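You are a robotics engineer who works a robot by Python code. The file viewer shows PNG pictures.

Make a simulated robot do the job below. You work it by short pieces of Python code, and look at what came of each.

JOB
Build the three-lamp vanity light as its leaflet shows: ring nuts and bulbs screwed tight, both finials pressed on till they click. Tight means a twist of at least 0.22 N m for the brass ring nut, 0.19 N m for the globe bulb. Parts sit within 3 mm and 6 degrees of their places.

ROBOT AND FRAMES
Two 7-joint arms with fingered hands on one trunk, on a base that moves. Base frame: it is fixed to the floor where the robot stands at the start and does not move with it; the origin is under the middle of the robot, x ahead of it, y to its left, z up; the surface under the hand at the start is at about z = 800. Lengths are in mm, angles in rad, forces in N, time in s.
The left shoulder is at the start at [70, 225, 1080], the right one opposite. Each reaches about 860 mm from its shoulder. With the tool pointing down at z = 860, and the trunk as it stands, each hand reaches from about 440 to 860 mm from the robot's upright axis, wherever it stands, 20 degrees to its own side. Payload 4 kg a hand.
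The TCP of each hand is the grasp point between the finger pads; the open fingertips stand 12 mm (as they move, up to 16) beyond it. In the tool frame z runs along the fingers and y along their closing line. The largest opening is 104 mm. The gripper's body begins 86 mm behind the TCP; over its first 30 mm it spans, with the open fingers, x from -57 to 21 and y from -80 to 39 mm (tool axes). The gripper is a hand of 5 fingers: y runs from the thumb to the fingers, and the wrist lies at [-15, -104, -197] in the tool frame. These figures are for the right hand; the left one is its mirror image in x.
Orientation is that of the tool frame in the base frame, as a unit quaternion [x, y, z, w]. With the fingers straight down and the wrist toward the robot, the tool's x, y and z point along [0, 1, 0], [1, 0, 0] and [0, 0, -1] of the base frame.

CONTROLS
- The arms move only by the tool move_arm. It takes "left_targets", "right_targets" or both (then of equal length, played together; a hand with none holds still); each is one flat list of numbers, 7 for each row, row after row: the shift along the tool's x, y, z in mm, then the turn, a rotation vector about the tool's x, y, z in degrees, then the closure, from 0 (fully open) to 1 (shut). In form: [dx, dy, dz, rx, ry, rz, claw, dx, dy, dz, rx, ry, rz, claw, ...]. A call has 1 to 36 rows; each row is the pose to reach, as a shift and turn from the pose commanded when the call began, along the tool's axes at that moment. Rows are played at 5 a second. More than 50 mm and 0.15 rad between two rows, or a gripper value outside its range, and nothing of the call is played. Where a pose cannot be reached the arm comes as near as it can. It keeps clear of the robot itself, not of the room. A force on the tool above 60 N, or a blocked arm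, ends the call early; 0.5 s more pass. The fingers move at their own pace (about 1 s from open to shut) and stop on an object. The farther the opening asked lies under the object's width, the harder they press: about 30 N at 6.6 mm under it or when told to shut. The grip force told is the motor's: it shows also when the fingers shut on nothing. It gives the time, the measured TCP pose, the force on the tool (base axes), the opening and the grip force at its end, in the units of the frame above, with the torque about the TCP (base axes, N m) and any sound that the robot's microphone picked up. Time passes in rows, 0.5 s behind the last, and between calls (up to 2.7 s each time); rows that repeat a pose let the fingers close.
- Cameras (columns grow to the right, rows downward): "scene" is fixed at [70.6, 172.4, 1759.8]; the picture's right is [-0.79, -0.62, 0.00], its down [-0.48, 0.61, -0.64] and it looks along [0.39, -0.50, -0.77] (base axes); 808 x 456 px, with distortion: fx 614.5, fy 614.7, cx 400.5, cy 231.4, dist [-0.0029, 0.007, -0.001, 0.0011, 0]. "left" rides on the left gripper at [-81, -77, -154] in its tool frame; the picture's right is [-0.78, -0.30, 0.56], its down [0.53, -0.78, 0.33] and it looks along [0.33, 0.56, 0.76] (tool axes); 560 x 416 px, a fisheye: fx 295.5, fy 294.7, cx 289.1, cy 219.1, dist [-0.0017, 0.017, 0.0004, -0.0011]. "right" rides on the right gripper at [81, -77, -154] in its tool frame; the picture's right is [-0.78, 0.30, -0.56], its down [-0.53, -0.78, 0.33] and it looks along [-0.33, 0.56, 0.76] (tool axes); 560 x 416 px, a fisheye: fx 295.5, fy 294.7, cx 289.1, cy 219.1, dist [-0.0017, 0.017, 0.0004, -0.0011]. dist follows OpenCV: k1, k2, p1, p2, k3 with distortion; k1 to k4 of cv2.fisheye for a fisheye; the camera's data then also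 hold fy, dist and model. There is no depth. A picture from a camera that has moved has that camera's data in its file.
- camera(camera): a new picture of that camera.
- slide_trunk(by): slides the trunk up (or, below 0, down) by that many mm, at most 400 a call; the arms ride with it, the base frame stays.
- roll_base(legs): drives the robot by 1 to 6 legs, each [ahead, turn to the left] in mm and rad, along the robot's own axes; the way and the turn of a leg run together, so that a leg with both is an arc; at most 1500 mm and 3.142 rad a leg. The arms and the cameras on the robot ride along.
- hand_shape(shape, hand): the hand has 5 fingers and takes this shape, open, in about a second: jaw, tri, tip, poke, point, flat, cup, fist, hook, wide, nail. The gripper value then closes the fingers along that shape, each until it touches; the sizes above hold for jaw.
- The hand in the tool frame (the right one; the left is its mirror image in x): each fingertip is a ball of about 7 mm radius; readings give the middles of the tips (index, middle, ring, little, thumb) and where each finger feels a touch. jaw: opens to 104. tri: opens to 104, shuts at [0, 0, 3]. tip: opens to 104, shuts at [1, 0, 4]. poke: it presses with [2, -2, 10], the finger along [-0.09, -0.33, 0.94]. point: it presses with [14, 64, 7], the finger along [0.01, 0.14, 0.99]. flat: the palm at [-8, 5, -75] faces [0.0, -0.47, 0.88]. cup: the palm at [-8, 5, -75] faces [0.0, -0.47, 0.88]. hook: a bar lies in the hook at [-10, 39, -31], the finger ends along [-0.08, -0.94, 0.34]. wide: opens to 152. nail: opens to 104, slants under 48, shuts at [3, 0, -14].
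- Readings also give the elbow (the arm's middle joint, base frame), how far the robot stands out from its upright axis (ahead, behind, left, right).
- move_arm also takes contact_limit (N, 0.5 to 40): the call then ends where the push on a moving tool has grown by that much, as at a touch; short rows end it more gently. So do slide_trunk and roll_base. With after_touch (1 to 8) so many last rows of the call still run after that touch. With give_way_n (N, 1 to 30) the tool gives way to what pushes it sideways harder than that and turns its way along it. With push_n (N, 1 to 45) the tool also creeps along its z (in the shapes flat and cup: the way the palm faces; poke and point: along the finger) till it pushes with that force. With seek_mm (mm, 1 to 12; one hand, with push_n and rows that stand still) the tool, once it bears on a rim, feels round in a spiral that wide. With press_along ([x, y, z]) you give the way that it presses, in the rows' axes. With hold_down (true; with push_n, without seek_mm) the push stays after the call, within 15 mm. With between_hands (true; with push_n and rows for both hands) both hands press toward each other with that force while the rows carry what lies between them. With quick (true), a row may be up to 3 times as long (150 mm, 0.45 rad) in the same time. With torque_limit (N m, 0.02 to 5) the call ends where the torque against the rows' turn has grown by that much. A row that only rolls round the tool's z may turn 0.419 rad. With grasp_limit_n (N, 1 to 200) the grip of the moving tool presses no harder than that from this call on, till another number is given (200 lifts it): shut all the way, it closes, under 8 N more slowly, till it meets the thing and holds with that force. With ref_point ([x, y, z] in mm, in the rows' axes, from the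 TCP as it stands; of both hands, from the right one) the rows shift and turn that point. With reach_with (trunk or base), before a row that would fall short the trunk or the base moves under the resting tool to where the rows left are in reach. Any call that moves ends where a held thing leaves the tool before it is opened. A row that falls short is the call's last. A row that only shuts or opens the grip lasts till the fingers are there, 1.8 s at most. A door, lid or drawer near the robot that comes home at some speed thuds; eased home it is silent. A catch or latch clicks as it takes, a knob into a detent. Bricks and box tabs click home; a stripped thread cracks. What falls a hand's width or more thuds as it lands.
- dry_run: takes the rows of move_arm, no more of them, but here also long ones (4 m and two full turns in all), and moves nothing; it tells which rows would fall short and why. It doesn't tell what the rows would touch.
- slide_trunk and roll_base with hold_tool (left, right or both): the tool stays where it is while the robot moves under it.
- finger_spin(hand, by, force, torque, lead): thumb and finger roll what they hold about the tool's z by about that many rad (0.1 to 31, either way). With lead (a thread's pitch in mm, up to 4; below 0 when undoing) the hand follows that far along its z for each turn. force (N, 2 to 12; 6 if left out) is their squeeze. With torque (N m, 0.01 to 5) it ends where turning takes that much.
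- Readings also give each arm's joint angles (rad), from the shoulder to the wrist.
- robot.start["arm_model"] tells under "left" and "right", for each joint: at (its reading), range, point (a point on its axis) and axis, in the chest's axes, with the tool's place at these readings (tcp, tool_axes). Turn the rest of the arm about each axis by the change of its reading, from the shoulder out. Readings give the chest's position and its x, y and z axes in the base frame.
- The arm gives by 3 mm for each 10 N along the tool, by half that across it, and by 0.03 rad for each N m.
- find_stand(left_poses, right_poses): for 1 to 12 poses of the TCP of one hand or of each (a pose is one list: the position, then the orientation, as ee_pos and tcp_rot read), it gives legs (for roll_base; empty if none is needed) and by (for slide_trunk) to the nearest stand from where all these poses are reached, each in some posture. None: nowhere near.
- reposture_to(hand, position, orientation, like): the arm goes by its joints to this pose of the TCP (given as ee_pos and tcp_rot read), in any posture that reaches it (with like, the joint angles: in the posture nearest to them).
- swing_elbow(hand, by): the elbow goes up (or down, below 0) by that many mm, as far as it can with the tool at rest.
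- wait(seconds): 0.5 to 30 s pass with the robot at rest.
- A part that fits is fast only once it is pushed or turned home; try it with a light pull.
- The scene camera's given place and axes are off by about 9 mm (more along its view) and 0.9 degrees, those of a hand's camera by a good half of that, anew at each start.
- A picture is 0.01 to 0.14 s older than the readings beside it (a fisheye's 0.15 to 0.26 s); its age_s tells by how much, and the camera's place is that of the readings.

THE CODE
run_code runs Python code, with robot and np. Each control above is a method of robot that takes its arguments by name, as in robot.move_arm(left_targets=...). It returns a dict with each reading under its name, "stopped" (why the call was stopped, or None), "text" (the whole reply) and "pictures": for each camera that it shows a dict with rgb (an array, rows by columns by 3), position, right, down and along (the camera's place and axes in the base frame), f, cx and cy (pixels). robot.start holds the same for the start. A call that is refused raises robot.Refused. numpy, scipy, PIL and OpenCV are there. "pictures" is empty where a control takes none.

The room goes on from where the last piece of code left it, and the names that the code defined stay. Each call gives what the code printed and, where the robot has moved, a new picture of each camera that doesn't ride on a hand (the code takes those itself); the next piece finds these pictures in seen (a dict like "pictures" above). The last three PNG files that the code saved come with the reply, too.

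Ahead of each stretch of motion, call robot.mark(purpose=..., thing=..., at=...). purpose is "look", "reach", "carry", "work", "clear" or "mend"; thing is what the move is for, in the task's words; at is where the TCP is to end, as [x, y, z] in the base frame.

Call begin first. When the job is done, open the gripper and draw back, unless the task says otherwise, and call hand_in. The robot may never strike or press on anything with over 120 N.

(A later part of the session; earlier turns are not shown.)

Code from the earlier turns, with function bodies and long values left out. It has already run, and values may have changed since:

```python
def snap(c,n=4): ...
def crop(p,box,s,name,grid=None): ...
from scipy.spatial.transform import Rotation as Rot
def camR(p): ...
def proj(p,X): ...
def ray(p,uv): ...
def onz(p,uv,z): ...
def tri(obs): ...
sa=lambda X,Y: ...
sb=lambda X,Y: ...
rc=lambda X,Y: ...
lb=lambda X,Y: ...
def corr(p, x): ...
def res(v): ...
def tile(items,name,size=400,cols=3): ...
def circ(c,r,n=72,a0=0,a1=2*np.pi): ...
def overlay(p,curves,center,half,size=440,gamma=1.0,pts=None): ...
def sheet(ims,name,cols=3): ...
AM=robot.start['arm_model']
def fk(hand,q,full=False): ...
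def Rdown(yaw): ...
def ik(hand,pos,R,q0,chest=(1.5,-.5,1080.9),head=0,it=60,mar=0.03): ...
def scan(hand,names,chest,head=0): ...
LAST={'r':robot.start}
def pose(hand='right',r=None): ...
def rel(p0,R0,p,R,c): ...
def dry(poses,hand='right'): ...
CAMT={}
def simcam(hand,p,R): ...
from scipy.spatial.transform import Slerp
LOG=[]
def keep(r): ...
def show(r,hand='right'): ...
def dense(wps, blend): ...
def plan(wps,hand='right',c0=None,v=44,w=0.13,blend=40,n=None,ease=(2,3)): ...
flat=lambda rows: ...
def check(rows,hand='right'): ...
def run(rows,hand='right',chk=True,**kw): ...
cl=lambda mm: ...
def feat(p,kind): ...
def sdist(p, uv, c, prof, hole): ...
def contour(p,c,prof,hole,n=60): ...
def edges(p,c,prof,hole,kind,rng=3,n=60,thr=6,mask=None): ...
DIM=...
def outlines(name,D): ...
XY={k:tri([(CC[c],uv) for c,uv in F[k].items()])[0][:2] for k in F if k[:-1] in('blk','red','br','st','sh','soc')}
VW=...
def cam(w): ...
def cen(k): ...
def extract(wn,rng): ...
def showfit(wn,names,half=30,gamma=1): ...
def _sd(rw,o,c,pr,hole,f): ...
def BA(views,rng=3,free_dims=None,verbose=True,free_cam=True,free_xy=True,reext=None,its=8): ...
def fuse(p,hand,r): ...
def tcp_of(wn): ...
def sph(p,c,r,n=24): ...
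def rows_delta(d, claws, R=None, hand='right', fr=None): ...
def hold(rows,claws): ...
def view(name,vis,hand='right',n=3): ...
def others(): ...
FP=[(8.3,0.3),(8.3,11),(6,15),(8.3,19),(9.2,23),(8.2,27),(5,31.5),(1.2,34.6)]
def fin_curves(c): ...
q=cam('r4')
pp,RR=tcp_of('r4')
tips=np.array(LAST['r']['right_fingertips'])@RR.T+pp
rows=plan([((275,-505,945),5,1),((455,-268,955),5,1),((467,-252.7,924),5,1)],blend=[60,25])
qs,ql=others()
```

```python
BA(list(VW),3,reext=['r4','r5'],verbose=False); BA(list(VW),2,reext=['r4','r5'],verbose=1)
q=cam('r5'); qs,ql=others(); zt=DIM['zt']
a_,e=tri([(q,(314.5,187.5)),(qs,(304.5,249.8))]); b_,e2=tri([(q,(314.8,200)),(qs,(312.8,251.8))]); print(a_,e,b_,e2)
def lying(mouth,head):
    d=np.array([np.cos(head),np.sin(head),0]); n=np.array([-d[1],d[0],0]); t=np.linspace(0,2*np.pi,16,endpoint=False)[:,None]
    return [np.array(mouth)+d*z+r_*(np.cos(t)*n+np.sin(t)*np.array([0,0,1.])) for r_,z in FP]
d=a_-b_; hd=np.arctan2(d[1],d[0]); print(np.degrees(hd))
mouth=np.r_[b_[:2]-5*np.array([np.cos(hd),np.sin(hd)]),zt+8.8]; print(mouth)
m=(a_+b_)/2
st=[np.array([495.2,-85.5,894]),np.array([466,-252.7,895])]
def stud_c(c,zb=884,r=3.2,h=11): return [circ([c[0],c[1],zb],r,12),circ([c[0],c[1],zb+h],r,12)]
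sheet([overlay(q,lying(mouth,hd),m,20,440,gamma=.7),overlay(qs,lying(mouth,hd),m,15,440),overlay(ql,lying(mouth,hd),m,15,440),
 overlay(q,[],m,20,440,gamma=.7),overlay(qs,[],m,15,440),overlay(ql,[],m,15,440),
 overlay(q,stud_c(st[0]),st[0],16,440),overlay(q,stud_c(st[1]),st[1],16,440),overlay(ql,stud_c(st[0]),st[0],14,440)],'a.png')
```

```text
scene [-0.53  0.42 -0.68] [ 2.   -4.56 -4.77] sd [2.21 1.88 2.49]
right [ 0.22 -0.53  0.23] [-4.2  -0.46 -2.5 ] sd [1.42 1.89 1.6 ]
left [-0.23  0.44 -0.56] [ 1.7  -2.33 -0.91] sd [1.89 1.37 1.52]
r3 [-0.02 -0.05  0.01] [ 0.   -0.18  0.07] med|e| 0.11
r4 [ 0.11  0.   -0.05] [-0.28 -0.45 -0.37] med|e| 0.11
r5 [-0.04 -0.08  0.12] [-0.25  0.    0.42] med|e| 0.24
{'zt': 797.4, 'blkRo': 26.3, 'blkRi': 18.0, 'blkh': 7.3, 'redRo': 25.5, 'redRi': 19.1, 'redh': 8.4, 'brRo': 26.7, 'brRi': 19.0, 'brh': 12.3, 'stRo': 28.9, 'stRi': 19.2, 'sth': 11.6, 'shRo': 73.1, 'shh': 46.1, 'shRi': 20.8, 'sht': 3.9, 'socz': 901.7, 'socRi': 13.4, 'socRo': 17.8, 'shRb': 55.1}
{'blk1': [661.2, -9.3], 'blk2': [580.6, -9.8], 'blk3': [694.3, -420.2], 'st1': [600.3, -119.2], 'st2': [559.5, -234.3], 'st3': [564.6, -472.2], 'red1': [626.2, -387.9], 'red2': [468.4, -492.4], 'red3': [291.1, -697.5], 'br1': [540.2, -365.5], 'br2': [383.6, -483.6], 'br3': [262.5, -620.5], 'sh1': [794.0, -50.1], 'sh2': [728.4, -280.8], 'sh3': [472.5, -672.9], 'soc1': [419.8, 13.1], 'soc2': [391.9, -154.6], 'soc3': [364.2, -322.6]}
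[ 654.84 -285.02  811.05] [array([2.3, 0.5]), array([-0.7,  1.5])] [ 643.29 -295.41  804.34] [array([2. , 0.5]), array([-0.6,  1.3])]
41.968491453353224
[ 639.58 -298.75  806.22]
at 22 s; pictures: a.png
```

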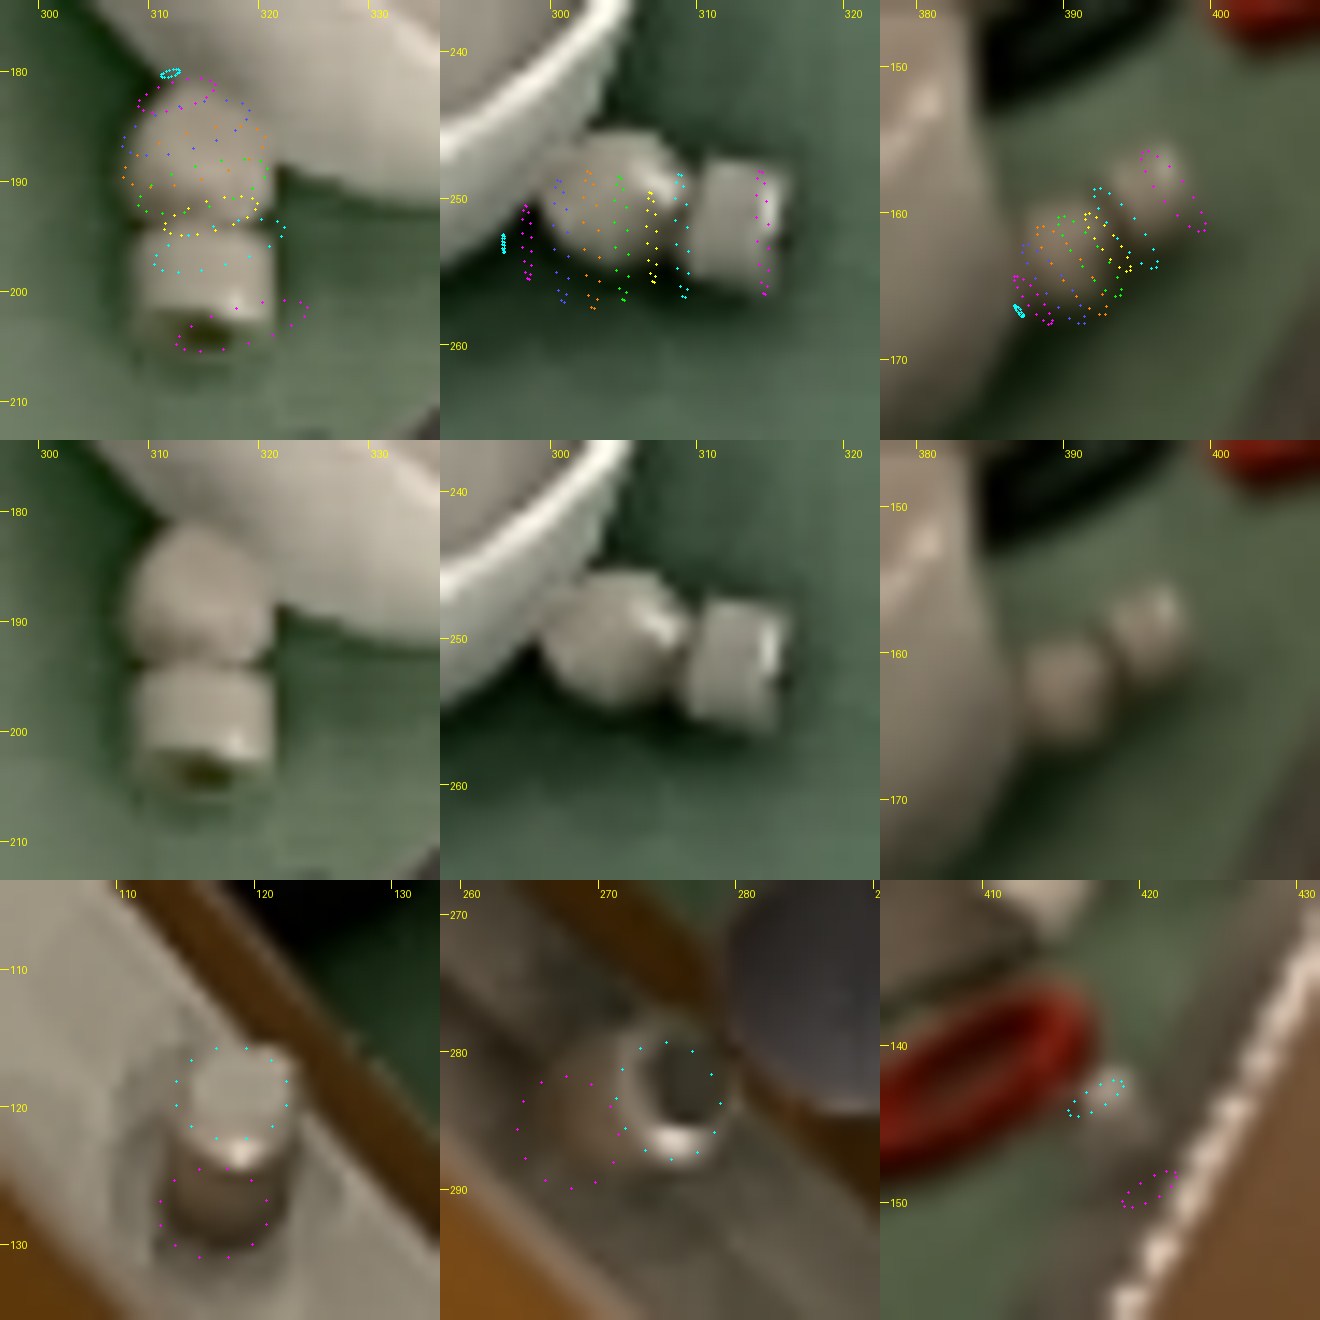

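```python
r=keep(robot.wait(seconds=0.5)); show(r)
view('r5',['st1','st2','blk1','sh1','soc2'])
BA(list(VW),3,reext=['r5'],verbose=False); BA(list(VW),2,reext=['r5'],verbose=1)
q=cam('r5'); qs,ql=others(); zt=DIM['zt']
sheet([overlay(q,[],m,20,440,gamma=.7),overlay(qs,[],m,15,440),overlay(ql,[],m,15,440)]+[overlay(q_,[circ(cen('sh2')+[0,0,DIM['shh']],73.1),circ(cen('sh2')+[0,0,2],20.8)],cen('sh2')+[0,0,20],h,440) for q_,h in((q,55),(qs,45),(ql,35))],'a.png')
```

```text
t 22.6 stopped: None | pos [ 467.3 -252.5  926.5] yaw 5.1 z [ 0.  0. -1.] | F [0.5, 0.5, 0.4] T [0.02, 0.01, -0.04] | open 0.1 grip 20.3
    right_fingertips: [[4.6, -2.3, 3.0], [-10.8, 0.5, 1.4], [-24.7, -4.8, -66.2], [-37.3, -5.4, -70.2], [-0.8, 2.9, -0.8]]
scene [-0.53  0.42 -0.68] [ 2.03 -4.56 -4.83] sd [2.21 1.91 2.49]
right [ 0.23 -0.53  0.24] [-4.19 -0.35 -2.52] sd [1.43 1.88 1.6 ]
left [-0.23  0.45 -0.55] [ 1.61 -2.37 -0.99] sd [1.89 1.38 1.52]
r3 [-0.02 -0.05  0.01] [ 0.01 -0.19  0.05] med|e| 0.11
r4 [ 0.11  0.   -0.05] [-0.27 -0.47 -0.37] med|e| 0.11
r5 [-0.02 -0.08  0.13] [-0.34  0.08  0.51] med|e| 0.21
{'zt': 797.5, 'blkRo': 26.3, 'blkRi': 18.0, 'blkh': 7.3, 'redRo': 25.5, 'redRi': 19.1, 'redh': 8.4, 'brRo': 26.7, 'brRi': 19.0, 'brh': 12.3, 'stRo': 28.9, 'stRi': 19.2, 'sth': 11.6, 'shRo': 73.1, 'shh': 46.5, 'shRi': 20.7, 'sht': 4.0, 'socz': 901.7, 'socRi': 13.4, 'socRo': 17.8, 'shRb': 54.9}
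{'blk1': [661.2, -9.2], 'blk2': [580.6, -9.8], 'blk3': [694.3, -420.2], 'st1': [600.3, -119.2], 'st2': [559.4, -234.3], 'st3': [564.6, -472.2], 'red1': [626.2, -387.9], 'red2': [468.4, -492.4], 'red3': [291.0, -697.5], 'br1': [540.2, -365.5], 'br2': [383.6, -483.6], 'br3': [262.4, -620.5], 'sh1': [793.8, -50.1], 'sh2': [728.2, -280.8], 'sh3': [472.4, -672.7], 'soc1': [419.8, 13.1], 'soc2': [391.9, -154.6], 'soc3': [364.1, -322.7]}
at 23 s; pictures: scene, a.png
```

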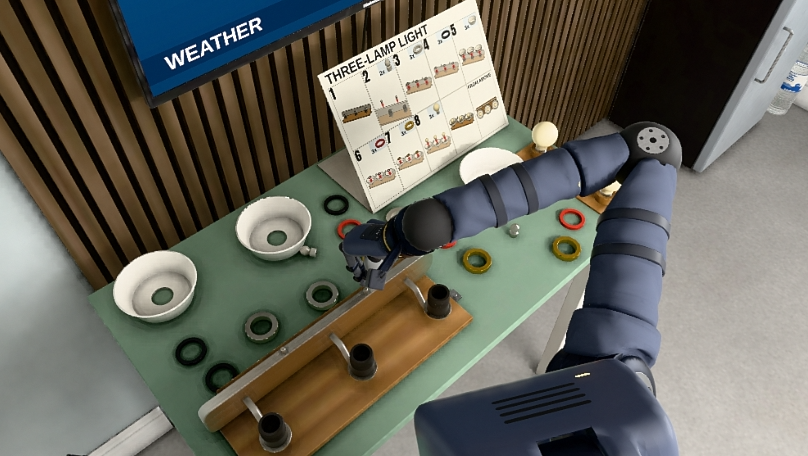

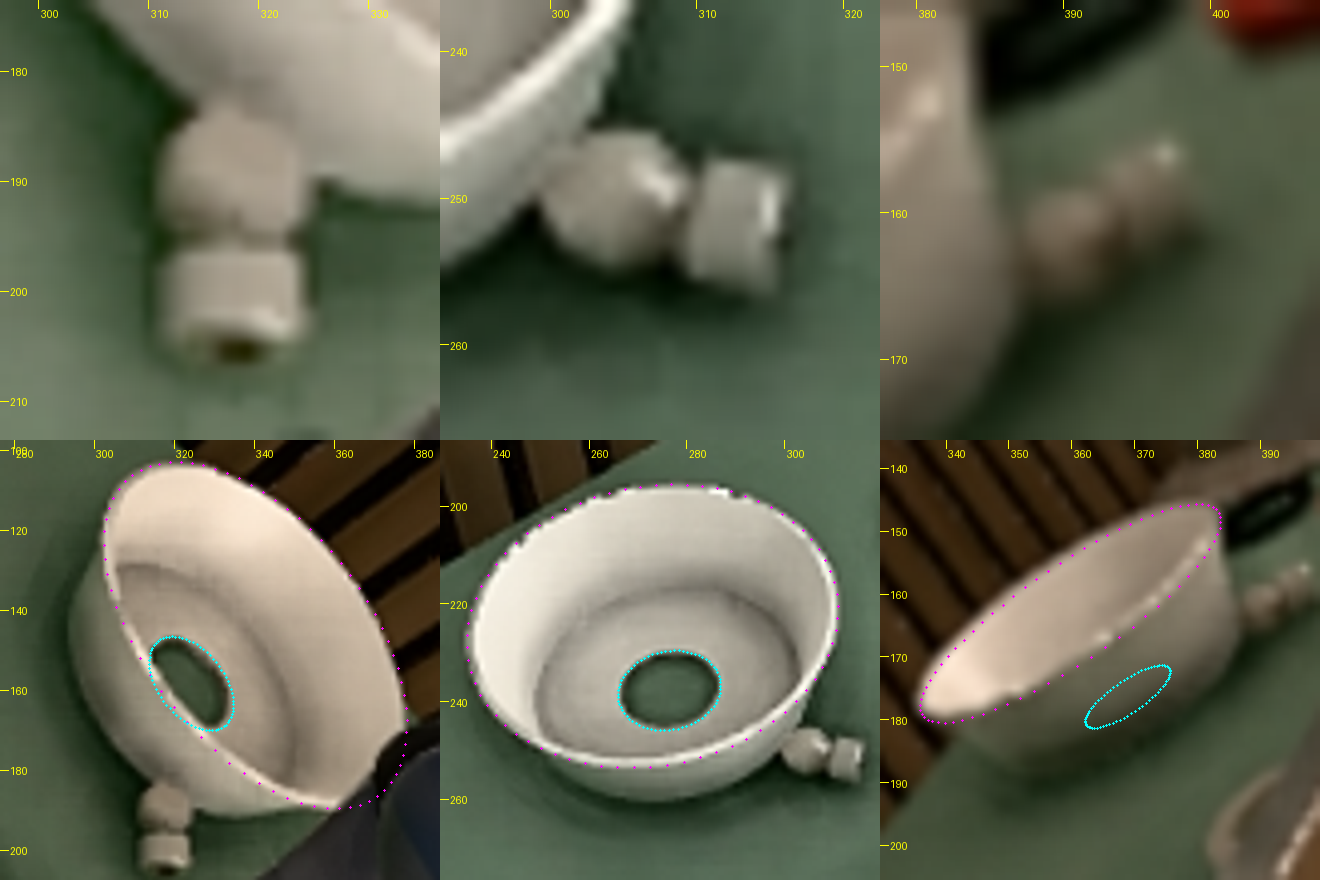

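```python
a_,e=tri([(q,(317.3,189.3)),(qs,(304.3,249.9)),(ql,(390,162.2))]); b_,e2=tri([(q,(317.7,200.3)),(qs,(312.7,251.8)),(ql,(395.7,158.6))]); print(a_,e,b_,e2)
a_=np.mean([onz(q,(317.3,189.3),zt+9)[0],onz(qs,(304.3,249.9),zt+9)[0]],0); b_=np.mean([onz(q,(317.7,200.3),zt+9)[0],onz(qs,(312.7,251.8),zt+9)[0]],0)
d=a_-b_; hd=np.arctan2(d[1],d[0]); print(a_,b_,np.linalg.norm(d),np.degrees(hd))
FP=[(8.7,0.3),(8.7,10.5),(5,13.5),(7.8,18),(9.2,23),(8.2,27),(5,31),(1.5,34.6)]
du=np.array([np.cos(hd),np.sin(hd),0]); mouth=b_-5.5*du; print(mouth,[np.linalg.norm((mouth+du*z)[:2]-XY['sh2']).round(1) for z in(0,6,17,23,34)],np.degrees(np.arctan2(*(XY['sh2']-mouth[:2])[::-1])))
m=(a_+b_)/2
sheet([overlay(q,lying(mouth,hd),m,20,440,gamma=.7),overlay(qs,lying(mouth,hd),m,15,440),overlay(ql,lying(mouth,hd),m,15,440)],'a.png')
for nm,obs in {'stud1':[('S0',(282.7,348.6)),('L0',(461.4,329.6)),('R0',(51.8,84.0)),('r5',(118.8,119.3)),('l1',(417.8,142.8))],'stud2':[('S0',(365.7,289)),('R0',(117.7,151.3)),('r5',(275.7,282.8))]}.items():
    print(nm,tri([(cam(w),uv) for w,uv in obs]))
```

```text
[ 657.5  -288.38  808.73] [array([ 0.9, -0.3]), array([-0.1,  0.4]), array([0.2, 0.1])] [ 641.91 -295.43  808.75] [array([ 0.8, -0.3]), array([-0.2,  0.3]), array([0.3, 0.1])]
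[ 658.8  -289.33  806.49] [ 643.04 -296.43  806.49] 17.278959016030697 24.260204651242695
[ 638.03 -298.69  806.49] [np.float64(91.9), np.float64(86.1), np.float64(75.5), np.float64(69.7), np.float64(59.3)] 11.206339738732137
stud1 (array([495.03, -85.91, 895.13]), [array([ 0.3, -0.3]), array([0.3, 0.1]), array([-0.3,  0. ]), array([-0.3,  0. ]), array([-0.5,  0.4])])
stud2 (array([ 466.51, -252.83,  895.49]), [array([-0.3, -0.1]), array([-0.2,  0.2]), array([0.2, 0.2])])
at 23 s; pictures: a.png
```

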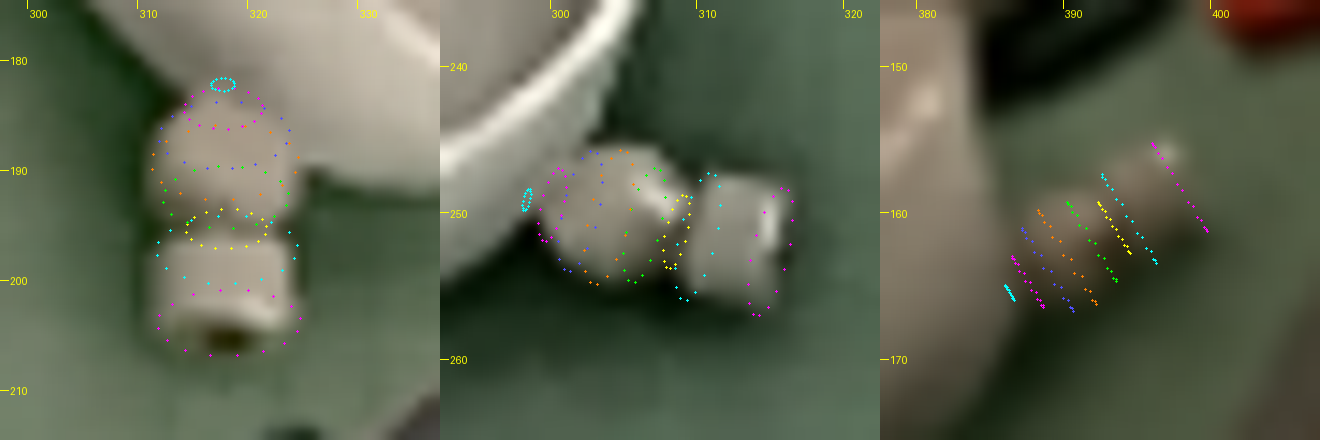

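```python
def Rt(yaw,roll=0,pitch=0): return Rdown(yaw)@Rot.from_euler('y',roll,degrees=True).as_matrix()@Rot.from_euler('x',pitch,degrees=True).as_matrix()
STUD={1:np.array([495.0,-85.8,895.3]),2:np.array([466.5,-252.8,895.4])}
G=mouth+17*du+np.array([-.4,.3,0]); G[2]=815; print(G)
Rg=Rt(-66,-10)
pre=G-35*du
base=[((540,-270,940),Rt(-25,-3)),(pre+[0,0,60],Rg),(pre,Rg),(G,Rg),(G-15*du+[0,0,90],Rg)]
for yw in (45,55,65):
    t=dry(base+[((600,-220,960),Rt(0,35)),(STUD[1]+[0,0,50],Rt(yw,80)),(STUD[1]+[0,0,5],Rt(yw,80))])['text']; print(yw,t)
    q_,ok=ik('right',STUD[1]+[0,0,5],Rt(yw,80),LAST['r']['right_joint angles']); p_,R_,pts_,_=fk('right',q_,True); print(ok,q_,pts_[3]+[0,0,1080],pts_[5]+[0,0,1080])
# in-hand pose of the finial in the earlier three-finger grasp
q4=cam('r4'); pp,RR=tcp_of('r4'); print(pp)
c=np.r_[(pp+RR@np.array([0.15,-1.2,0]))[:2],799]
sheet([overlay(q4,fin_curves(c),c+[0,0,16],30,660,gamma=.7),overlay(q4,[],c+[0,0,16],30,660,gamma=.7)],'a.png')
```

```text
[ 653.13 -291.41  815.  ]
45 right hand would fall short: row 2, 3, 4, 5, 6, 7, 8 (row 2: joint 1, 2 at its end (1 is at the shoulder); short by 22.0 mm and 0.14 rad; another posture of the arm reaches the last pose; with reach_with the robot looks for a place from which the rows are in reach)
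right fingertips at the last pose, as now bent (base frame): [[491.0, -85.0, 904.0], [496.0, -86.0, 889.0], [541.0, -138.0, 886.0], [545.0, -143.0, 876.0], [498.0, -84.0, 899.0]]
False [-1.12  2.12  0.92  1.92  2.83 -0.68 -0.04] [ 241.91 -498.3  1149.67] [ 462.12 -300.13 1055.92]
55 right hand would fall short: row 2, 3, 4, 5, 6, 7, 8 (row 2: joint 1, 2 at its end (1 is at the shoulder); short by 22.0 mm and 0.14 rad; another posture of the arm reaches the last pose; with reach_with the robot looks for a place from which the rows are in reach)
right fingertips at the last pose, as now bent (base frame): [[491.0, -86.0, 904.0], [496.0, -85.0, 889.0], [549.0, -129.0, 886.0], [554.0, -134.0, 875.0], [497.0, -84.0, 899.0]]
False [-1.12  2.18  0.94  1.84  2.83 -0.84 -0.11] [ 257.22 -485.92 1157.27] [ 483.01 -293.06 1065.74]
65 right hand would fall short: row 2, 3, 4, 5, 6, 7, 8 (row 2: joint 1, 2 at its end (1 is at the shoulder); short by 22.0 mm and 0.14 rad; another posture of the arm reaches the last pose; with reach_with the robot looks for a place from which the rows are in reach)
right fingertips at the last pose, as now bent (base frame): [[491.0, -86.0, 904.0], [496.0, -85.0, 889.0], [556.0, -119.0, 886.0], [562.0, -123.0, 875.0], [497.0, -83.0, 899.0]]
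False [-1.12  2.26  0.94  1.76  2.83 -1.01 -0.19] [ 274.67 -469.66 1165.76] [ 504.29 -281.19 1074.61]
[ 266.58 -514.3   816.12]
at 23 s; pictures: scene, a.png
```

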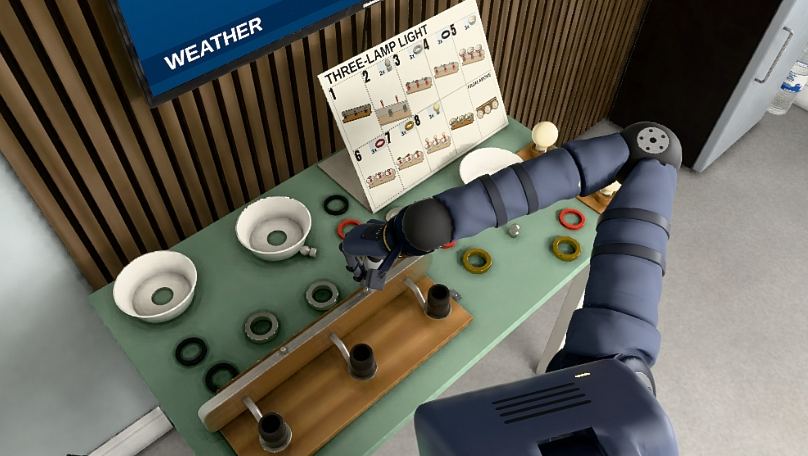

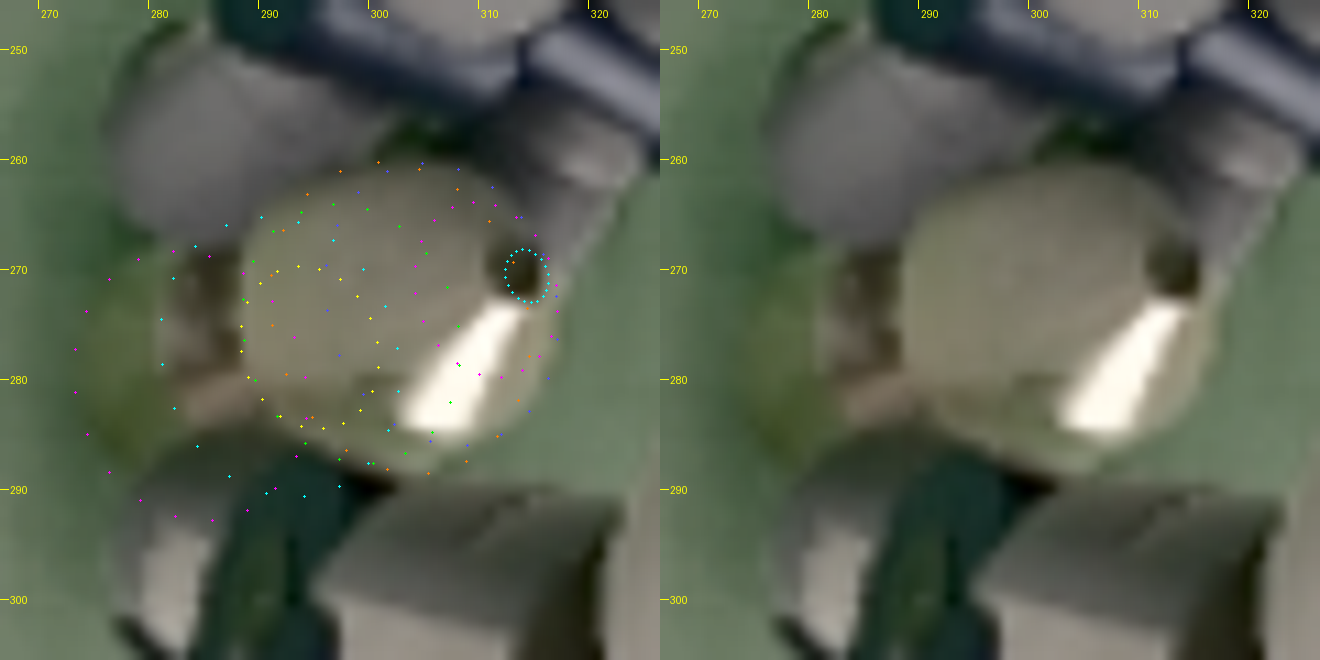

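```python
for r in LOG: print(r['clock'],r['right_ee_pos'],r['right_joint angles'],r['right_elbow'])
def track(q,wps,n=25):
    q=np.array(q,float); out=[]
    p0,R0_=fk('right',q); p0=p0+np.array([0.5,0,1080.5])
    X,Rr,_=dense([(p0,R0_,0)]+[(p,Rdown(R) if np.isscalar(R) else R,0) for p,R in wps],40)
    for i in np.linspace(0,len(X)-1,n*len(wps)).astype(int):
        q,ok=ik('right',X[i],Rr[int(i)].as_matrix(),q,(0.5,0,1080.5),it=6); out.append((q.copy(),ok))
    return out
o=track(robot.start['right_joint angles'],[((286,-462,875),5)]); print(o[-1])
q4_=[r for r in LOG if abs(r['clock']-18.2)<.01][0]['right_joint angles']
o=track(q4_,[((275,-505,945),5),((455,-268,955),5),((467,-252.7,926),5)]); print(o[-1])
def family(p,R,chest=(0.5,0,1080.5),n=60,seed=0):
    rs=np.random.RandomState(seed); rg=np.array(AM['right']['range']); out=[]
    for i in range(n):
        q0=np.array([rs.uniform(-.8,2.6),rs.uniform(0.1,1.5),rs.uniform(-2,1.5),rs.uniform(.5,2.3),rs.uniform(-1,2.8),rs.uniform(-2,-.3),rs.uniform(-2,2)])
        q,ok=ik('right',p,R,q0,chest,it=40)
        if ok and q[1]<1.57 and q[5]<0: out.append(np.r_[q,fk('right',q,True)[2][3]+chest])
    out=np.array(out)
    return out[np.argsort(out[:,-1])] if len(out) else out
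for nm,p,R in (('now',*pose()),('grasp',G,Rg),('stud1',STUD[1]+[0,0,5],Rt(55,80)),('soc2',(392,-155,900),Rt(60)),('soc3',(364,-322,900),Rt(60))):
    f_=family(p,R,n=40); print(nm); print(f_[::max(1,len(f_)//6)])
```

```text
0.9 [347.0, -458.6, 1112.8] [0.15, 1.433, 0.852, 2.002, 1.606, -1.939, 0.351] [90.6, -554.1, 1052.5]
3.8 [284.8, -461.3, 874.0] [-0.546, 0.689, 1.161, 2.349, 1.307, -1.667, -0.12] [-50.1, -450.5, 867.8]
4.5 [285.1, -461.3, 874.2] [-0.546, 0.689, 1.161, 2.349, 1.307, -1.667, -0.12] [-50.1, -450.5, 867.8]
7.0 [286.7, -462.9, 811.1] [-0.583, 0.553, 1.028, 2.313, 1.171, -1.531, -0.255] [-72.0, -412.7, 847.3]
8.5 [270.3, -517.1, 863.0] [-0.576, 0.67, 1.237, 2.182, 1.339, -1.655, -0.319] [-57.1, -444.2, 868.5]
9.5 [270.4, -516.8, 862.9] [-0.576, 0.67, 1.237, 2.183, 1.337, -1.655, -0.318] [-57.1, -444.2, 868.5]
18.2 [266.2, -515.2, 815.6] [-0.592, 0.565, 1.157, 2.173, 1.262, -1.567, -0.41] [-71.9, -419.1, 851.0]
21.5 [467.1, -252.5, 926.5] [-0.737, 1.995, 0.784, 2.288, 1.22, -1.018, 1.127] [180.5, -517.8, 1179.4]
22.6 [467.3, -252.5, 926.5] [-0.735, 1.995, 0.784, 2.288, 1.22, -1.018, 1.126] [180.5, -517.8, 1179.4]
(array([-0.32,  0.61,  1.13,  2.35,  1.22, -1.87, -0.19]), True)
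(array([-0.72,  2.  ,  0.76,  2.29,  1.22, -1.01,  1.13]), True)
now
[[   0.63    0.67   -0.18    2.29    0.79   -1.98    0.55  239.97 -428.23  882.86]
 [   0.64    0.71   -0.2     2.29    0.82   -1.95    0.58  237.69 -436.33  889.53]
 [   0.72    0.9    -0.36    2.29    0.94   -1.79    0.72  223.52 -478.66  934.47]
 [   0.77    0.97   -0.44    2.29    0.98   -1.73    0.76  218.35 -491.8   953.85]
 [   0.91    1.09   -0.64    2.29    1.04   -1.6     0.85  208.85 -512.06  993.67]
 [   1.05    1.16   -0.82    2.29    1.08   -1.51    0.89  203.25 -521.53 1021.03]
 [   1.54    1.25   -1.37    2.29    1.14   -1.33    0.98  192.4  -531.99 1080.62]
 [   2.51    1.1    -2.49    2.29    1.23   -0.95    1.15  178.14 -513.02 1201.32]]
grasp
[[   0.91   -0.04   -0.05    1.12   -0.68   -1.86    0.91  342.1  -209.39  893.09]
 [   0.91    0.03   -0.17    1.12   -0.54   -1.9     0.97  343.74 -230.62  894.94]
 [   0.93   -0.26    0.32    1.12   -1.06   -1.68    0.75  339.51 -146.11  905.65]
 [   0.99   -0.37    0.54    1.12   -1.27   -1.56    0.7   339.69 -114.7   923.81]
 [   1.28    0.45   -1.25    1.12    0.62   -1.88    1.59  364.45 -352.33 1000.05]
 [   1.36    0.47   -1.41    1.12    0.76   -1.83    1.66  367.59 -356.68 1021.44]
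 [   1.63    0.45   -1.93    1.12    1.18   -1.61    1.8   375.83 -350.5  1091.9 ]
 [   1.88    0.26   -2.53    1.12    1.67   -1.3     1.85  381.24 -299.31 1164.53]]
stud1
[[   0.7     0.11    0.04    1.19    1.61   -1.98    0.18  296.52 -260.22  842.18]
 [   0.71    0.24   -0.18    1.19    1.82   -1.83    0.16  294.16 -301.05  849.63]
 [   0.72    0.3    -0.27    1.19    1.9    -1.77    0.14  293.93 -316.83  855.23]
 [   0.73    0.33   -0.33    1.19    1.95   -1.74    0.13  294.16 -326.67  859.73]
 [   0.78    0.43   -0.52    1.19    2.11   -1.63    0.07  296.67 -354.31  877.49]
 [   0.9     0.56   -0.83    1.19    2.36   -1.5    -0.03  303.59 -387.89  912.52]
 [   1.      0.62   -1.06    1.19    2.53   -1.42   -0.12  310.09 -403.52  939.77]
 [   1.64    0.57   -2.28    1.19   -2.81   -1.34   -0.68  356.34 -390.4  1086.3 ]]
soc2
[[   0.53    0.47   -0.13    2.35    1.19   -1.96   -0.08  235.77 -372.14  835.28]
 [   0.53    0.52   -0.16    2.35    1.21   -1.92   -0.06  233.9  -385.87  842.77]
 [   0.64    0.82   -0.38    2.35    1.35   -1.6     0.03  222.9  -460.2   905.76]
 [   0.69    0.9    -0.46    2.35    1.38   -1.51    0.05  219.92 -476.91  927.87]
 [   0.78    0.99   -0.58    2.35    1.41   -1.41    0.07  216.54 -493.94  956.3 ]
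 [   1.13    1.15   -1.01    2.35    1.49   -1.16    0.1   209.81 -519.6  1026.76]
 [   2.19    1.14   -2.2     2.35    1.64   -0.71    0.11  202.14 -517.38 1159.92]]
soc3
[[   0.21    0.74    0.44    2.22    1.53   -1.98   -0.46  136.89 -454.38  852.28]
 [   0.14    0.84    0.43    2.22    1.58   -1.86   -0.46  119.13 -475.92  871.26]
 [   0.12    0.87    0.42    2.22    1.59   -1.83   -0.46  114.29 -481.71  877.3 ]
 [  -0.02    1.05    0.43    2.22    1.68   -1.62   -0.48   86.19 -514.52  922.23]
 [  -0.27    1.24    0.53    2.22    1.78   -1.39   -0.51   61.65 -540.55  983.14]
 [  -0.6     1.36    0.77    2.22    1.86   -1.24   -0.55   51.54 -550.58 1027.83]
 [   1.9    -0.37    1.81    2.22   -1.55   -1.92   -2.83  369.81 -123.07 1176.62]
 [   2.     -0.34    1.9     2.22   -1.6    -1.81   -2.83  361.04 -131.87 1207.53]]
at 23 s; pictures: none, as the robot has not moved
```

```python
qn=np.array(LAST['r']['right_joint angles'])
CH=np.array([0.5,0,1080.5])
def jpath(q0,q1,n=11):
    for u in np.linspace(0,1,n):
        p,R,pts_,_=fk('right',q0+(q1-q0)*u,True)
        camp=p+R@CAMT['right'][0]+CH
        print(f'{u:.1f}',(p+CH).round(),'z',R[:,2].round(2),'elbow',(pts_[3]+CH).round(),'wrist',(pts_[5]+CH).round(),'cam',camp.round())
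for p,R,like in [((560,-280,960),Rt(-25,-3),(1.2,0.8,-1.0,1.7,0.8,-1.7,1.2)),((600,-300,930),Rt(-50,-8),(1.3,0.65,-1.2,1.5,0.6,-1.8,1.5))]:
    q1,ok=ik('right',p,R,like,CH); print(ok,q1); jpath(qn,q1)
    o=track(q1,[(pre+[0,0,60],Rg),(pre,Rg),(G,Rg),(G-15*du+[0,0,90],Rg),((600,-220,960),Rt(0,35)),(STUD[1]+[0,0,50],Rt(55,80)),(STUD[1]+[0,0,5],Rt(55,80))],n=10)
    for q_,ok in o[9::10]: print(ok,q_,(fk('right',q_,True)[2][3]+CH).round())
```

```text
True [ 1.3   0.87 -0.97  1.92  0.85 -1.86  1.16]
0.0 [ 468. -252.  927.] z [ 0. -0. -1.] elbow [ 180. -520. 1181.] wrist [ 365. -276. 1124.] cam [ 384. -178. 1081.]
0.1 [ 476. -322.  942.] z [ 0.04 -0.03 -1.  ] elbow [ 141. -535. 1169.] wrist [ 363. -320. 1135.] cam [ 402. -229. 1091.]
0.2 [ 474. -378.  947.] z [ 0.06 -0.02 -1.  ] elbow [ 111. -547. 1144.] wrist [ 358. -358. 1138.] cam [ 414. -275. 1096.]
0.3 [ 469. -415.  942.] z [ 0.06  0.01 -1.  ] elbow [  94. -553. 1111.] wrist [ 356. -388. 1133.] cam [ 423. -311. 1094.]
0.4 [ 467. -433.  929.] z [ 0.05  0.06 -1.  ] elbow [  91. -555. 1075.] wrist [ 359. -405. 1123.] cam [ 433. -333. 1087.]
0.5 [ 473. -432.  914.] z [ 0.04  0.11 -0.99] elbow [ 103. -551. 1040.] wrist [ 370. -409. 1111.] cam [ 447. -339. 1079.]
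0.6 [ 486. -415.  903.] z [ 0.01  0.15 -0.99] elbow [ 128. -543. 1012.] wrist [ 388. -399. 1104.] cam [ 465. -329. 1072.]
0.7 [ 504. -387.  901.] z [-0.01  0.16 -0.99] elbow [ 164. -530.  995.] wrist [ 411. -374. 1104.] cam [ 485. -303. 1071.]
0.8 [ 524. -351.  909.] z [-0.03  0.13 -0.99] elbow [ 207. -512.  991.] wrist [ 434. -338. 1113.] cam [ 505. -264. 1078.]
0.9 [ 544. -314.  929.] z [-0.04  0.06 -1.  ] elbow [ 251. -491. 1004.] wrist [ 452. -292. 1132.] cam [ 520. -217. 1091.]
1.0 [ 560. -280.  960.] z [-0.02 -0.05 -1.  ] elbow [ 291. -466. 1031.] wrist [ 463. -240. 1158.] cam [ 528. -167. 1110.]
True [ 1.38  0.65 -1.27  1.47  0.76 -1.98  1.58] [ 341. -409. 1036.]
True [ 1.31  0.57 -1.32  1.31  0.72 -1.92  1.67] [ 350. -387. 1012.]
True [ 1.33  0.49 -1.33  1.16  0.71 -1.87  1.63] [ 364. -362. 1015.]
True [ 1.42  0.58 -1.26  1.34  0.78 -1.94  1.57] [ 355. -390. 1045.]
True [ 1.14  1.   -0.88  1.73  1.44 -1.1   0.85] [ 248. -495. 1012.]
True [ 0.93  0.64 -0.75  1.32  2.28 -1.43  0.13] [ 298. -411.  930.]
True [ 0.87  0.54 -0.78  1.19  2.31 -1.52 -0.01] [ 302. -383.  905.]
True [ 1.44  0.71 -1.24  1.6   0.8  -1.98  1.46]
0.0 [ 468. -252.  927.] z [ 0. -0. -1.] elbow [ 180. -520. 1181.] wrist [ 365. -276. 1124.] cam [ 384. -178. 1081.]
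0.1 [ 481. -338.  940.] z [ 0.04 -0.01 -1.  ] elbow [ 138. -537. 1165.] wrist [ 369. -332. 1133.] cam [ 415. -243. 1091.]
0.2 [ 479. -407.  938.] z [ 0.05  0.02 -1.  ] elbow [ 107. -549. 1135.] wrist [ 368. -381. 1131.] cam [ 435. -304. 1092.]
0.3 [ 472. -452.  921.] z [ 0.04  0.07 -1.  ] elbow [  91. -554. 1096.] wrist [ 370. -418. 1117.] cam [ 450. -353. 1082.]
0.4 [ 471. -470.  894.] z [ 0.03  0.15 -0.99] elbow [  94. -553. 1054.] wrist [ 380. -439. 1096.] cam [ 467. -382. 1063.]
0.5 [ 480. -464.  867.] z [-0.    0.22 -0.98] elbow [ 115. -546. 1017.] wrist [ 401. -440. 1074.] cam [ 491. -388. 1042.]
0.6 [ 499. -438.  847.] z [-0.05  0.26 -0.96] elbow [ 150. -533.  990.] wrist [ 431. -421. 1060.] cam [ 521. -371. 1024.]
0.7 [ 524. -402.  842.] z [-0.09  0.26 -0.96] elbow [ 196. -513.  979.] wrist [ 467. -384. 1057.] cam [ 555. -334. 1017.]
0.8 [ 551. -363.  853.] z [-0.13  0.2  -0.97] elbow [ 245. -489.  985.] wrist [ 501. -333. 1069.] cam [ 586. -284. 1024.]
0.9 [ 578. -327.  883.] z [-0.14  0.08 -0.99] elbow [ 292. -459. 1011.] wrist [ 527. -274. 1094.] cam [ 611. -228. 1042.]
1.0 [ 600. -300.  930.] z [-0.11 -0.09 -0.99] elbow [ 331. -427. 1053.] wrist [ 543. -212. 1127.] cam [ 629. -176. 1072.]
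True [ 1.41  0.61 -1.33  1.39  0.79 -1.97  1.63] [ 348. -399. 1041.]
True [ 1.33  0.57 -1.36  1.31  0.75 -1.9   1.69] [ 351. -388. 1017.]
True [ 1.35  0.49 -1.37  1.16  0.74 -1.86  1.65] [ 364. -363. 1020.]
True [ 1.44  0.58 -1.3   1.34  0.81 -1.93  1.58] [ 354. -391. 1050.]
True [ 1.17  1.02 -0.93  1.73  1.46 -1.08  0.85] [ 247. -497. 1019.]
True [ 0.95  0.65 -0.79  1.32  2.31 -1.41  0.11] [ 299. -414.  935.]
True [ 0.89  0.55 -0.81  1.19  2.34 -1.5  -0.02] [ 303. -386.  910.]
at 23 s; pictures: none, as the robot has not moved
```

```python
def track(q,wps,n=12,CH_=None):
    CH_=CH if CH_ is None else CH_
    q=np.array(q,float); out=[]
    p0,R0_=fk('right',q); p0=p0+CH_
    for p,R in wps:
        R=Rdown(R) if np.isscalar(R) else R; sl=Slerp([0,1],Rot.from_matrix([R0_,R]))
        for u in np.linspace(0,1,n+1)[1:]:
            q,ok=ik('right',p0+(np.array(p)-p0)*u,sl(u).as_matrix(),q,CH_,it=6)
        p0,R0_=np.array(p,float),R; pts_=fk('right',q,True)[2]+CH_
        print(ok,np.round(p),q,'elbow',pts_[3].round(),'wrist',pts_[5].round())
    return q
CH=np.array([0.5,0,1170.5])
for p,R,like in [((560,-285,990),Rt(-30,-3),(1.3,0.85,-1.1,1.8,0.9,-1.7,1.3)),((570,-290,970),Rt(-35,-5),(1.3,0.85,-1.2,1.8,0.9,-1.7,1.3))]:
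    q1,ok=ik('right',p,R,like,CH); print(ok,q1); jpath(qn,q1,6)
    track(q1,[(pre+[0,0,60],Rg),(pre,Rg),(G,Rg),(G-15*du+[0,0,90],Rg),((600,-220,960),Rt(0,35)),(STUD[1]+[0,0,50],Rt(55,80)),(STUD[1]+[0,0,5],Rt(55,80)),(STUD[1]+[40,-20,60],Rt(45,60)),(STUD[1]+[0,0,60],Rt(20)),((365,-587,950),5),((365,-587,815),5),((365,-587,950),5),((466,-253,950),5),((559,-234,950),70),((559,-234,810),70),((392,-155,950),70),((392,-155,860),70),((364,-322,950),70),((262,-620,900),30),((364,-322,950),70)])
```

```text
True [ 1.28  0.91 -1.15  1.93  0.81 -1.75  1.33]
0.0 [ 468. -252. 1017.] z [ 0. -0. -1.] elbow [ 180. -520. 1271.] wrist [ 365. -276. 1214.] cam [ 384. -178. 1171.]
0.2 [ 472. -377. 1025.] z [ 0.04 -0.01 -1.  ] elbow [ 112. -546. 1236.] wrist [ 359. -358. 1218.] cam [ 416. -275. 1177.]
0.4 [ 464. -430.  996.] z [ 0.04  0.08 -1.  ] elbow [  90. -555. 1169.] wrist [ 361. -403. 1193.] cam [ 436. -333. 1158.]
0.6 [ 481. -410.  960.] z [-0.    0.16 -0.99] elbow [ 124. -545. 1107.] wrist [ 389. -393. 1163.] cam [ 469. -326. 1131.]
0.8 [ 519. -348.  954.] z [-0.05  0.14 -0.99] elbow [ 198. -517. 1084.] wrist [ 434. -330. 1160.] cam [ 510. -261. 1123.]
1.0 [ 560. -285.  990.] z [-0.03 -0.05 -1.  ] elbow [ 280. -475. 1117.] wrist [ 467. -237. 1188.] cam [ 538. -169. 1140.]
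True [ 621. -306.  875.] [ 1.21  0.56 -1.26  1.29  0.64 -1.88  1.67] elbow [ 344. -383. 1073.] wrist [ 597. -202. 1072.]
True [ 621. -306.  815.] [ 1.13  0.52 -1.29  1.21  0.6  -1.77  1.71] elbow [ 339. -373. 1049.] wrist [ 597. -202. 1012.]
True [ 653. -291.  815.] [ 1.17  0.4  -1.3   1.    0.59 -1.7   1.65] elbow [ 359. -337. 1054.] wrist [ 628. -188. 1012.]
True [ 639. -298.  905.] [ 1.27  0.5  -1.26  1.21  0.65 -1.9   1.62] elbow [ 357. -368. 1089.] wrist [ 615. -194. 1102.]
True [ 600 -220  960] [ 0.96  1.03 -0.94  1.73  1.36 -0.86  0.77] elbow [ 228. -499. 1075.] wrist [ 496. -345. 1113.]
True [495. -86. 945.] [ 0.85  0.52 -0.84  1.09  2.33 -1.52 -0.13] elbow [ 300. -376.  988.] wrist [ 596. -284.  965.]
True [495. -86. 900.] [ 0.83  0.47 -0.86  0.96  2.3  -1.56 -0.25] elbow [ 301. -361.  976.] wrist [ 596. -284.  920.]
True [ 535. -106.  955.] [ 0.93  0.65 -0.85  1.27  2.12 -1.31 -0.1 ] elbow [ 296. -413. 1019.] wrist [ 587. -306. 1041.]
True [495. -86. 955.] [ 1.24  0.72 -1.25  2.14  0.87 -1.42  0.99] elbow [ 318. -428. 1091.] wrist [ 402. -136. 1153.]
True [ 365 -587  950] [ 1.11  1.98 -1.37  1.79  1.95 -0.7  -0.42] elbow [ -29. -535. 1224.] wrist [ 262. -611. 1147.]
True [ 365 -587  815] [ 1.11  1.81 -1.75  1.67  2.08 -0.35 -0.63] elbow [  17. -550. 1193.] wrist [ 262. -611. 1012.]
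True [ 365 -587  950] [ 1.12  1.98 -1.38  1.79  1.95 -0.7  -0.42] elbow [ -29. -535. 1224.] wrist [ 262. -611. 1147.]
True [ 466 -253  950] [ 1.04  1.23 -1.06  2.3   0.92 -1.3   0.98] elbow [ 185. -530. 1114.] wrist [ 363. -277. 1147.]
True [ 559 -234  950] [ 1.16  0.94 -1.05  1.57  1.74 -1.25 -0.7 ] elbow [ 266. -480. 1096.] wrist [ 537. -337. 1147.]
True [ 559 -234  810] [ 0.94  0.88 -1.11  1.44  1.68 -1.02 -0.89] elbow [ 257. -467. 1045.] wrist [ 537. -337. 1007.]
True [ 392 -155  950] [ 1.05  1.15 -1.07  2.28  1.53 -1.08 -0.17] elbow [ 206. -519. 1104.] wrist [ 370. -258. 1147.]
True [ 392 -155  860] [ 0.87  1.13 -1.18  2.21  1.33 -0.91 -0.24] elbow [ 196. -515. 1075.] wrist [ 370. -258. 1057.]
True [ 364 -322  950] [ 0.93  1.67 -1.05  2.16  2.06 -0.98 -0.91] elbow [  63. -555. 1189.] wrist [ 342. -425. 1147.]
True [ 262 -620  900] [ 1.05  2.05 -1.6   1.58  2.58 -0.89 -1.49] elbow [ -48. -526. 1238.] wrist [ 179. -685. 1097.]
True [ 364 -322  950] [ 0.87  1.68 -0.99  2.16  2.06 -0.98 -0.91] elbow [  63. -555. 1191.] wrist [ 342. -425. 1147.]
True [ 1.31  0.87 -1.24  1.86  0.78 -1.77  1.4 ]
0.0 [ 468. -252. 1017.] z [ 0. -0. -1.] elbow [ 180. -520. 1271.] wrist [ 365. -276. 1214.] cam [ 384. -178. 1171.]
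0.2 [ 473. -384. 1021.] z [ 0.04 -0.   -1.  ] elbow [ 111. -547. 1234.] wrist [ 362. -364. 1214.] cam [ 421. -282. 1174.]
0.4 [ 465. -439.  984.] z [ 0.02  0.1  -1.  ] elbow [  91. -555. 1164.] wrist [ 366. -411. 1183.] cam [ 444. -344. 1148.]
0.6 [ 483. -416.  941.] z [-0.02  0.19 -0.98] elbow [ 129. -542. 1100.] wrist [ 399. -397. 1147.] cam [ 482. -335. 1113.]
0.8 [ 525. -350.  931.] z [-0.08  0.15 -0.99] elbow [ 207. -512. 1079.] wrist [ 450. -327. 1140.] cam [ 528. -263. 1100.]
1.0 [ 570. -290.  970.] z [-0.05 -0.07 -1.  ] elbow [ 291. -465. 1118.] wrist [ 486. -228. 1168.] cam [ 561. -169. 1117.]
True [ 621. -306.  875.] [ 1.23  0.56 -1.31  1.29  0.67 -1.86  1.69] elbow [ 345. -385. 1080.] wrist [ 596. -202. 1072.]
True [ 621. -306.  815.] [ 1.15  0.53 -1.34  1.21  0.63 -1.75  1.73] elbow [ 341. -374. 1055.] wrist [ 597. -202. 1012.]
True [ 653. -291.  815.] [ 1.19  0.41 -1.35  1.    0.63 -1.69  1.67] elbow [ 360. -338. 1059.] wrist [ 628. -188. 1012.]
True [ 639. -298.  905.] [ 1.3   0.51 -1.3   1.21  0.68 -1.88  1.64] elbow [ 358. -369. 1096.] wrist [ 615. -194. 1102.]
True [ 600 -220  960] [ 1.    1.04 -0.99  1.73  1.37 -0.83  0.78] elbow [ 229. -502. 1083.] wrist [ 496. -345. 1113.]
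True [495. -86. 945.] [ 0.87  0.53 -0.88  1.09  2.36 -1.51 -0.15] elbow [ 302. -379.  992.] wrist [ 596. -284.  965.]
True [495. -86. 900.] [ 0.84  0.48 -0.9   0.96  2.34 -1.54 -0.26] elbow [ 302. -364.  980.] wrist [ 596. -284.  920.]
True [ 535. -106.  955.] [ 0.95  0.66 -0.9   1.27  2.15 -1.29 -0.11] elbow [ 297. -416. 1025.] wrist [ 587. -306. 1041.]
True [495. -86. 955.] [ 1.27  0.73 -1.29  2.14  0.88 -1.4   1.01] elbow [ 319. -431. 1100.] wrist [ 402. -136. 1153.]
True [ 365 -587  950] [ 1.17  1.97 -1.41  1.79  1.93 -0.72 -0.41] elbow [ -31. -536. 1217.] wrist [ 262. -611. 1147.]
True [ 365 -587  815] [ 1.16  1.81 -1.78  1.67  2.05 -0.36 -0.61] elbow [  15. -550. 1190.] wrist [ 262. -611. 1012.]
True [ 365 -587  950] [ 1.17  1.97 -1.41  1.79  1.93 -0.72 -0.41] elbow [ -31. -536. 1217.] wrist [ 262. -611. 1147.]
True [ 466 -253  950] [ 1.1   1.24 -1.14  2.3   0.92 -1.28  0.99] elbow [ 186. -531. 1122.] wrist [ 363. -277. 1147.]
True [ 559 -234  950] [ 1.2   0.95 -1.11  1.57  1.77 -1.22 -0.71] elbow [ 266. -483. 1105.] wrist [ 537. -337. 1147.]
True [ 559 -234  810] [ 0.98  0.89 -1.18  1.44  1.72 -0.99 -0.9 ] elbow [ 260. -469. 1053.] wrist [ 537. -337. 1007.]
True [ 392 -155  950] [ 1.11  1.16 -1.14  2.28  1.54 -1.05 -0.17] elbow [ 207. -520. 1113.] wrist [ 370. -258. 1147.]
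True [ 392 -155  860] [ 0.93  1.14 -1.25  2.21  1.34 -0.88 -0.23] elbow [ 199. -516. 1083.] wrist [ 370. -258. 1057.]
True [ 364 -322  950] [ 1.01  1.67 -1.12  2.16  2.05 -0.99 -0.9 ] elbow [  63. -555. 1186.] wrist [ 342. -425. 1147.]
True [ 262 -620  900] [ 1.11  2.06 -1.62  1.58  2.53 -0.9  -1.46] elbow [ -52. -526. 1231.] wrist [ 179. -685. 1097.]
True [ 364 -322  950] [ 0.96  1.67 -1.07  2.16  2.05 -0.99 -0.9 ] elbow [  63. -555. 1188.] wrist [ 342. -425. 1147.]
at 23 s; pictures: none, as the robot has not moved
```

```python
robot.mark(purpose='mend',thing='finial',at=[560,-285,990])
r=keep(robot.slide_trunk(by=90,hold_tool='left')); show(r); print(r['left_ee_pos'],r['chest position'],r['left_joint angles'])
Rq=Rt(-30,-3); q1,ok=ik('right',(560,-285,990),Rq,(1.28,0.91,-1.15,1.93,0.81,-1.75,1.33),np.array(r['chest position']))
r=keep(robot.reposture_to(hand='right',position=[560,-285,990],orientation=[float(x) for x in Rot.from_matrix(Rq).as_quat()],like=[float(x) for x in q1])); show(r); print(r['right_joint angles'],r['right_elbow'],r['chest position'])
view('r6',['st1','st2','red1','blk3','br1','st3','red2'])
crop(cam('r6'),(0,0,560,416),2,'b.png',20)
```

```text
t 24.7 stopped: None | pos [ 466.3 -252.6 1016.4] yaw 5.1 z [ 0.  0. -1.] | F [0.3, -0.1, -0.1] T [0.02, -0.03, 0.02] | open 0.1 grip 19.7
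    right_fingertips: [[4.6, -2.3, 3.0], [-10.8, 0.5, 1.4], [-24.7, -4.8, -66.2], [-37.3, -5.4, -70.2], [-0.8, 2.9, -0.8]]
[490.3, 245.4, 964.4] [0.9, -0.2, 1168.9] [0.267, 1.306, -0.435, 1.902, 2.482, -0.634, -1.309]
t 29.1 stopped: None | pos [ 561.1 -285.7  990. ] yaw -30.1 z [-0.03 -0.04 -1.  ] | F [-0.2, -0.3, -0.2] T [0.01, 0.01, -0.01] | open 0.1 grip 20.3
    right_fingertips: [[4.6, -2.3, 3.0], [-10.8, 0.5, 1.4], [-24.7, -4.8, -66.2], [-37.3, -5.4, -70.2], [-0.8, 2.9, -0.8]]
[1.318, 0.918, -1.189, 1.929, 0.829, -1.742, 1.346] [279.5, -473.3, 1120.0] [0.9, -0.2, 1168.5]
at 29 s; pictures: scene, b.png
```

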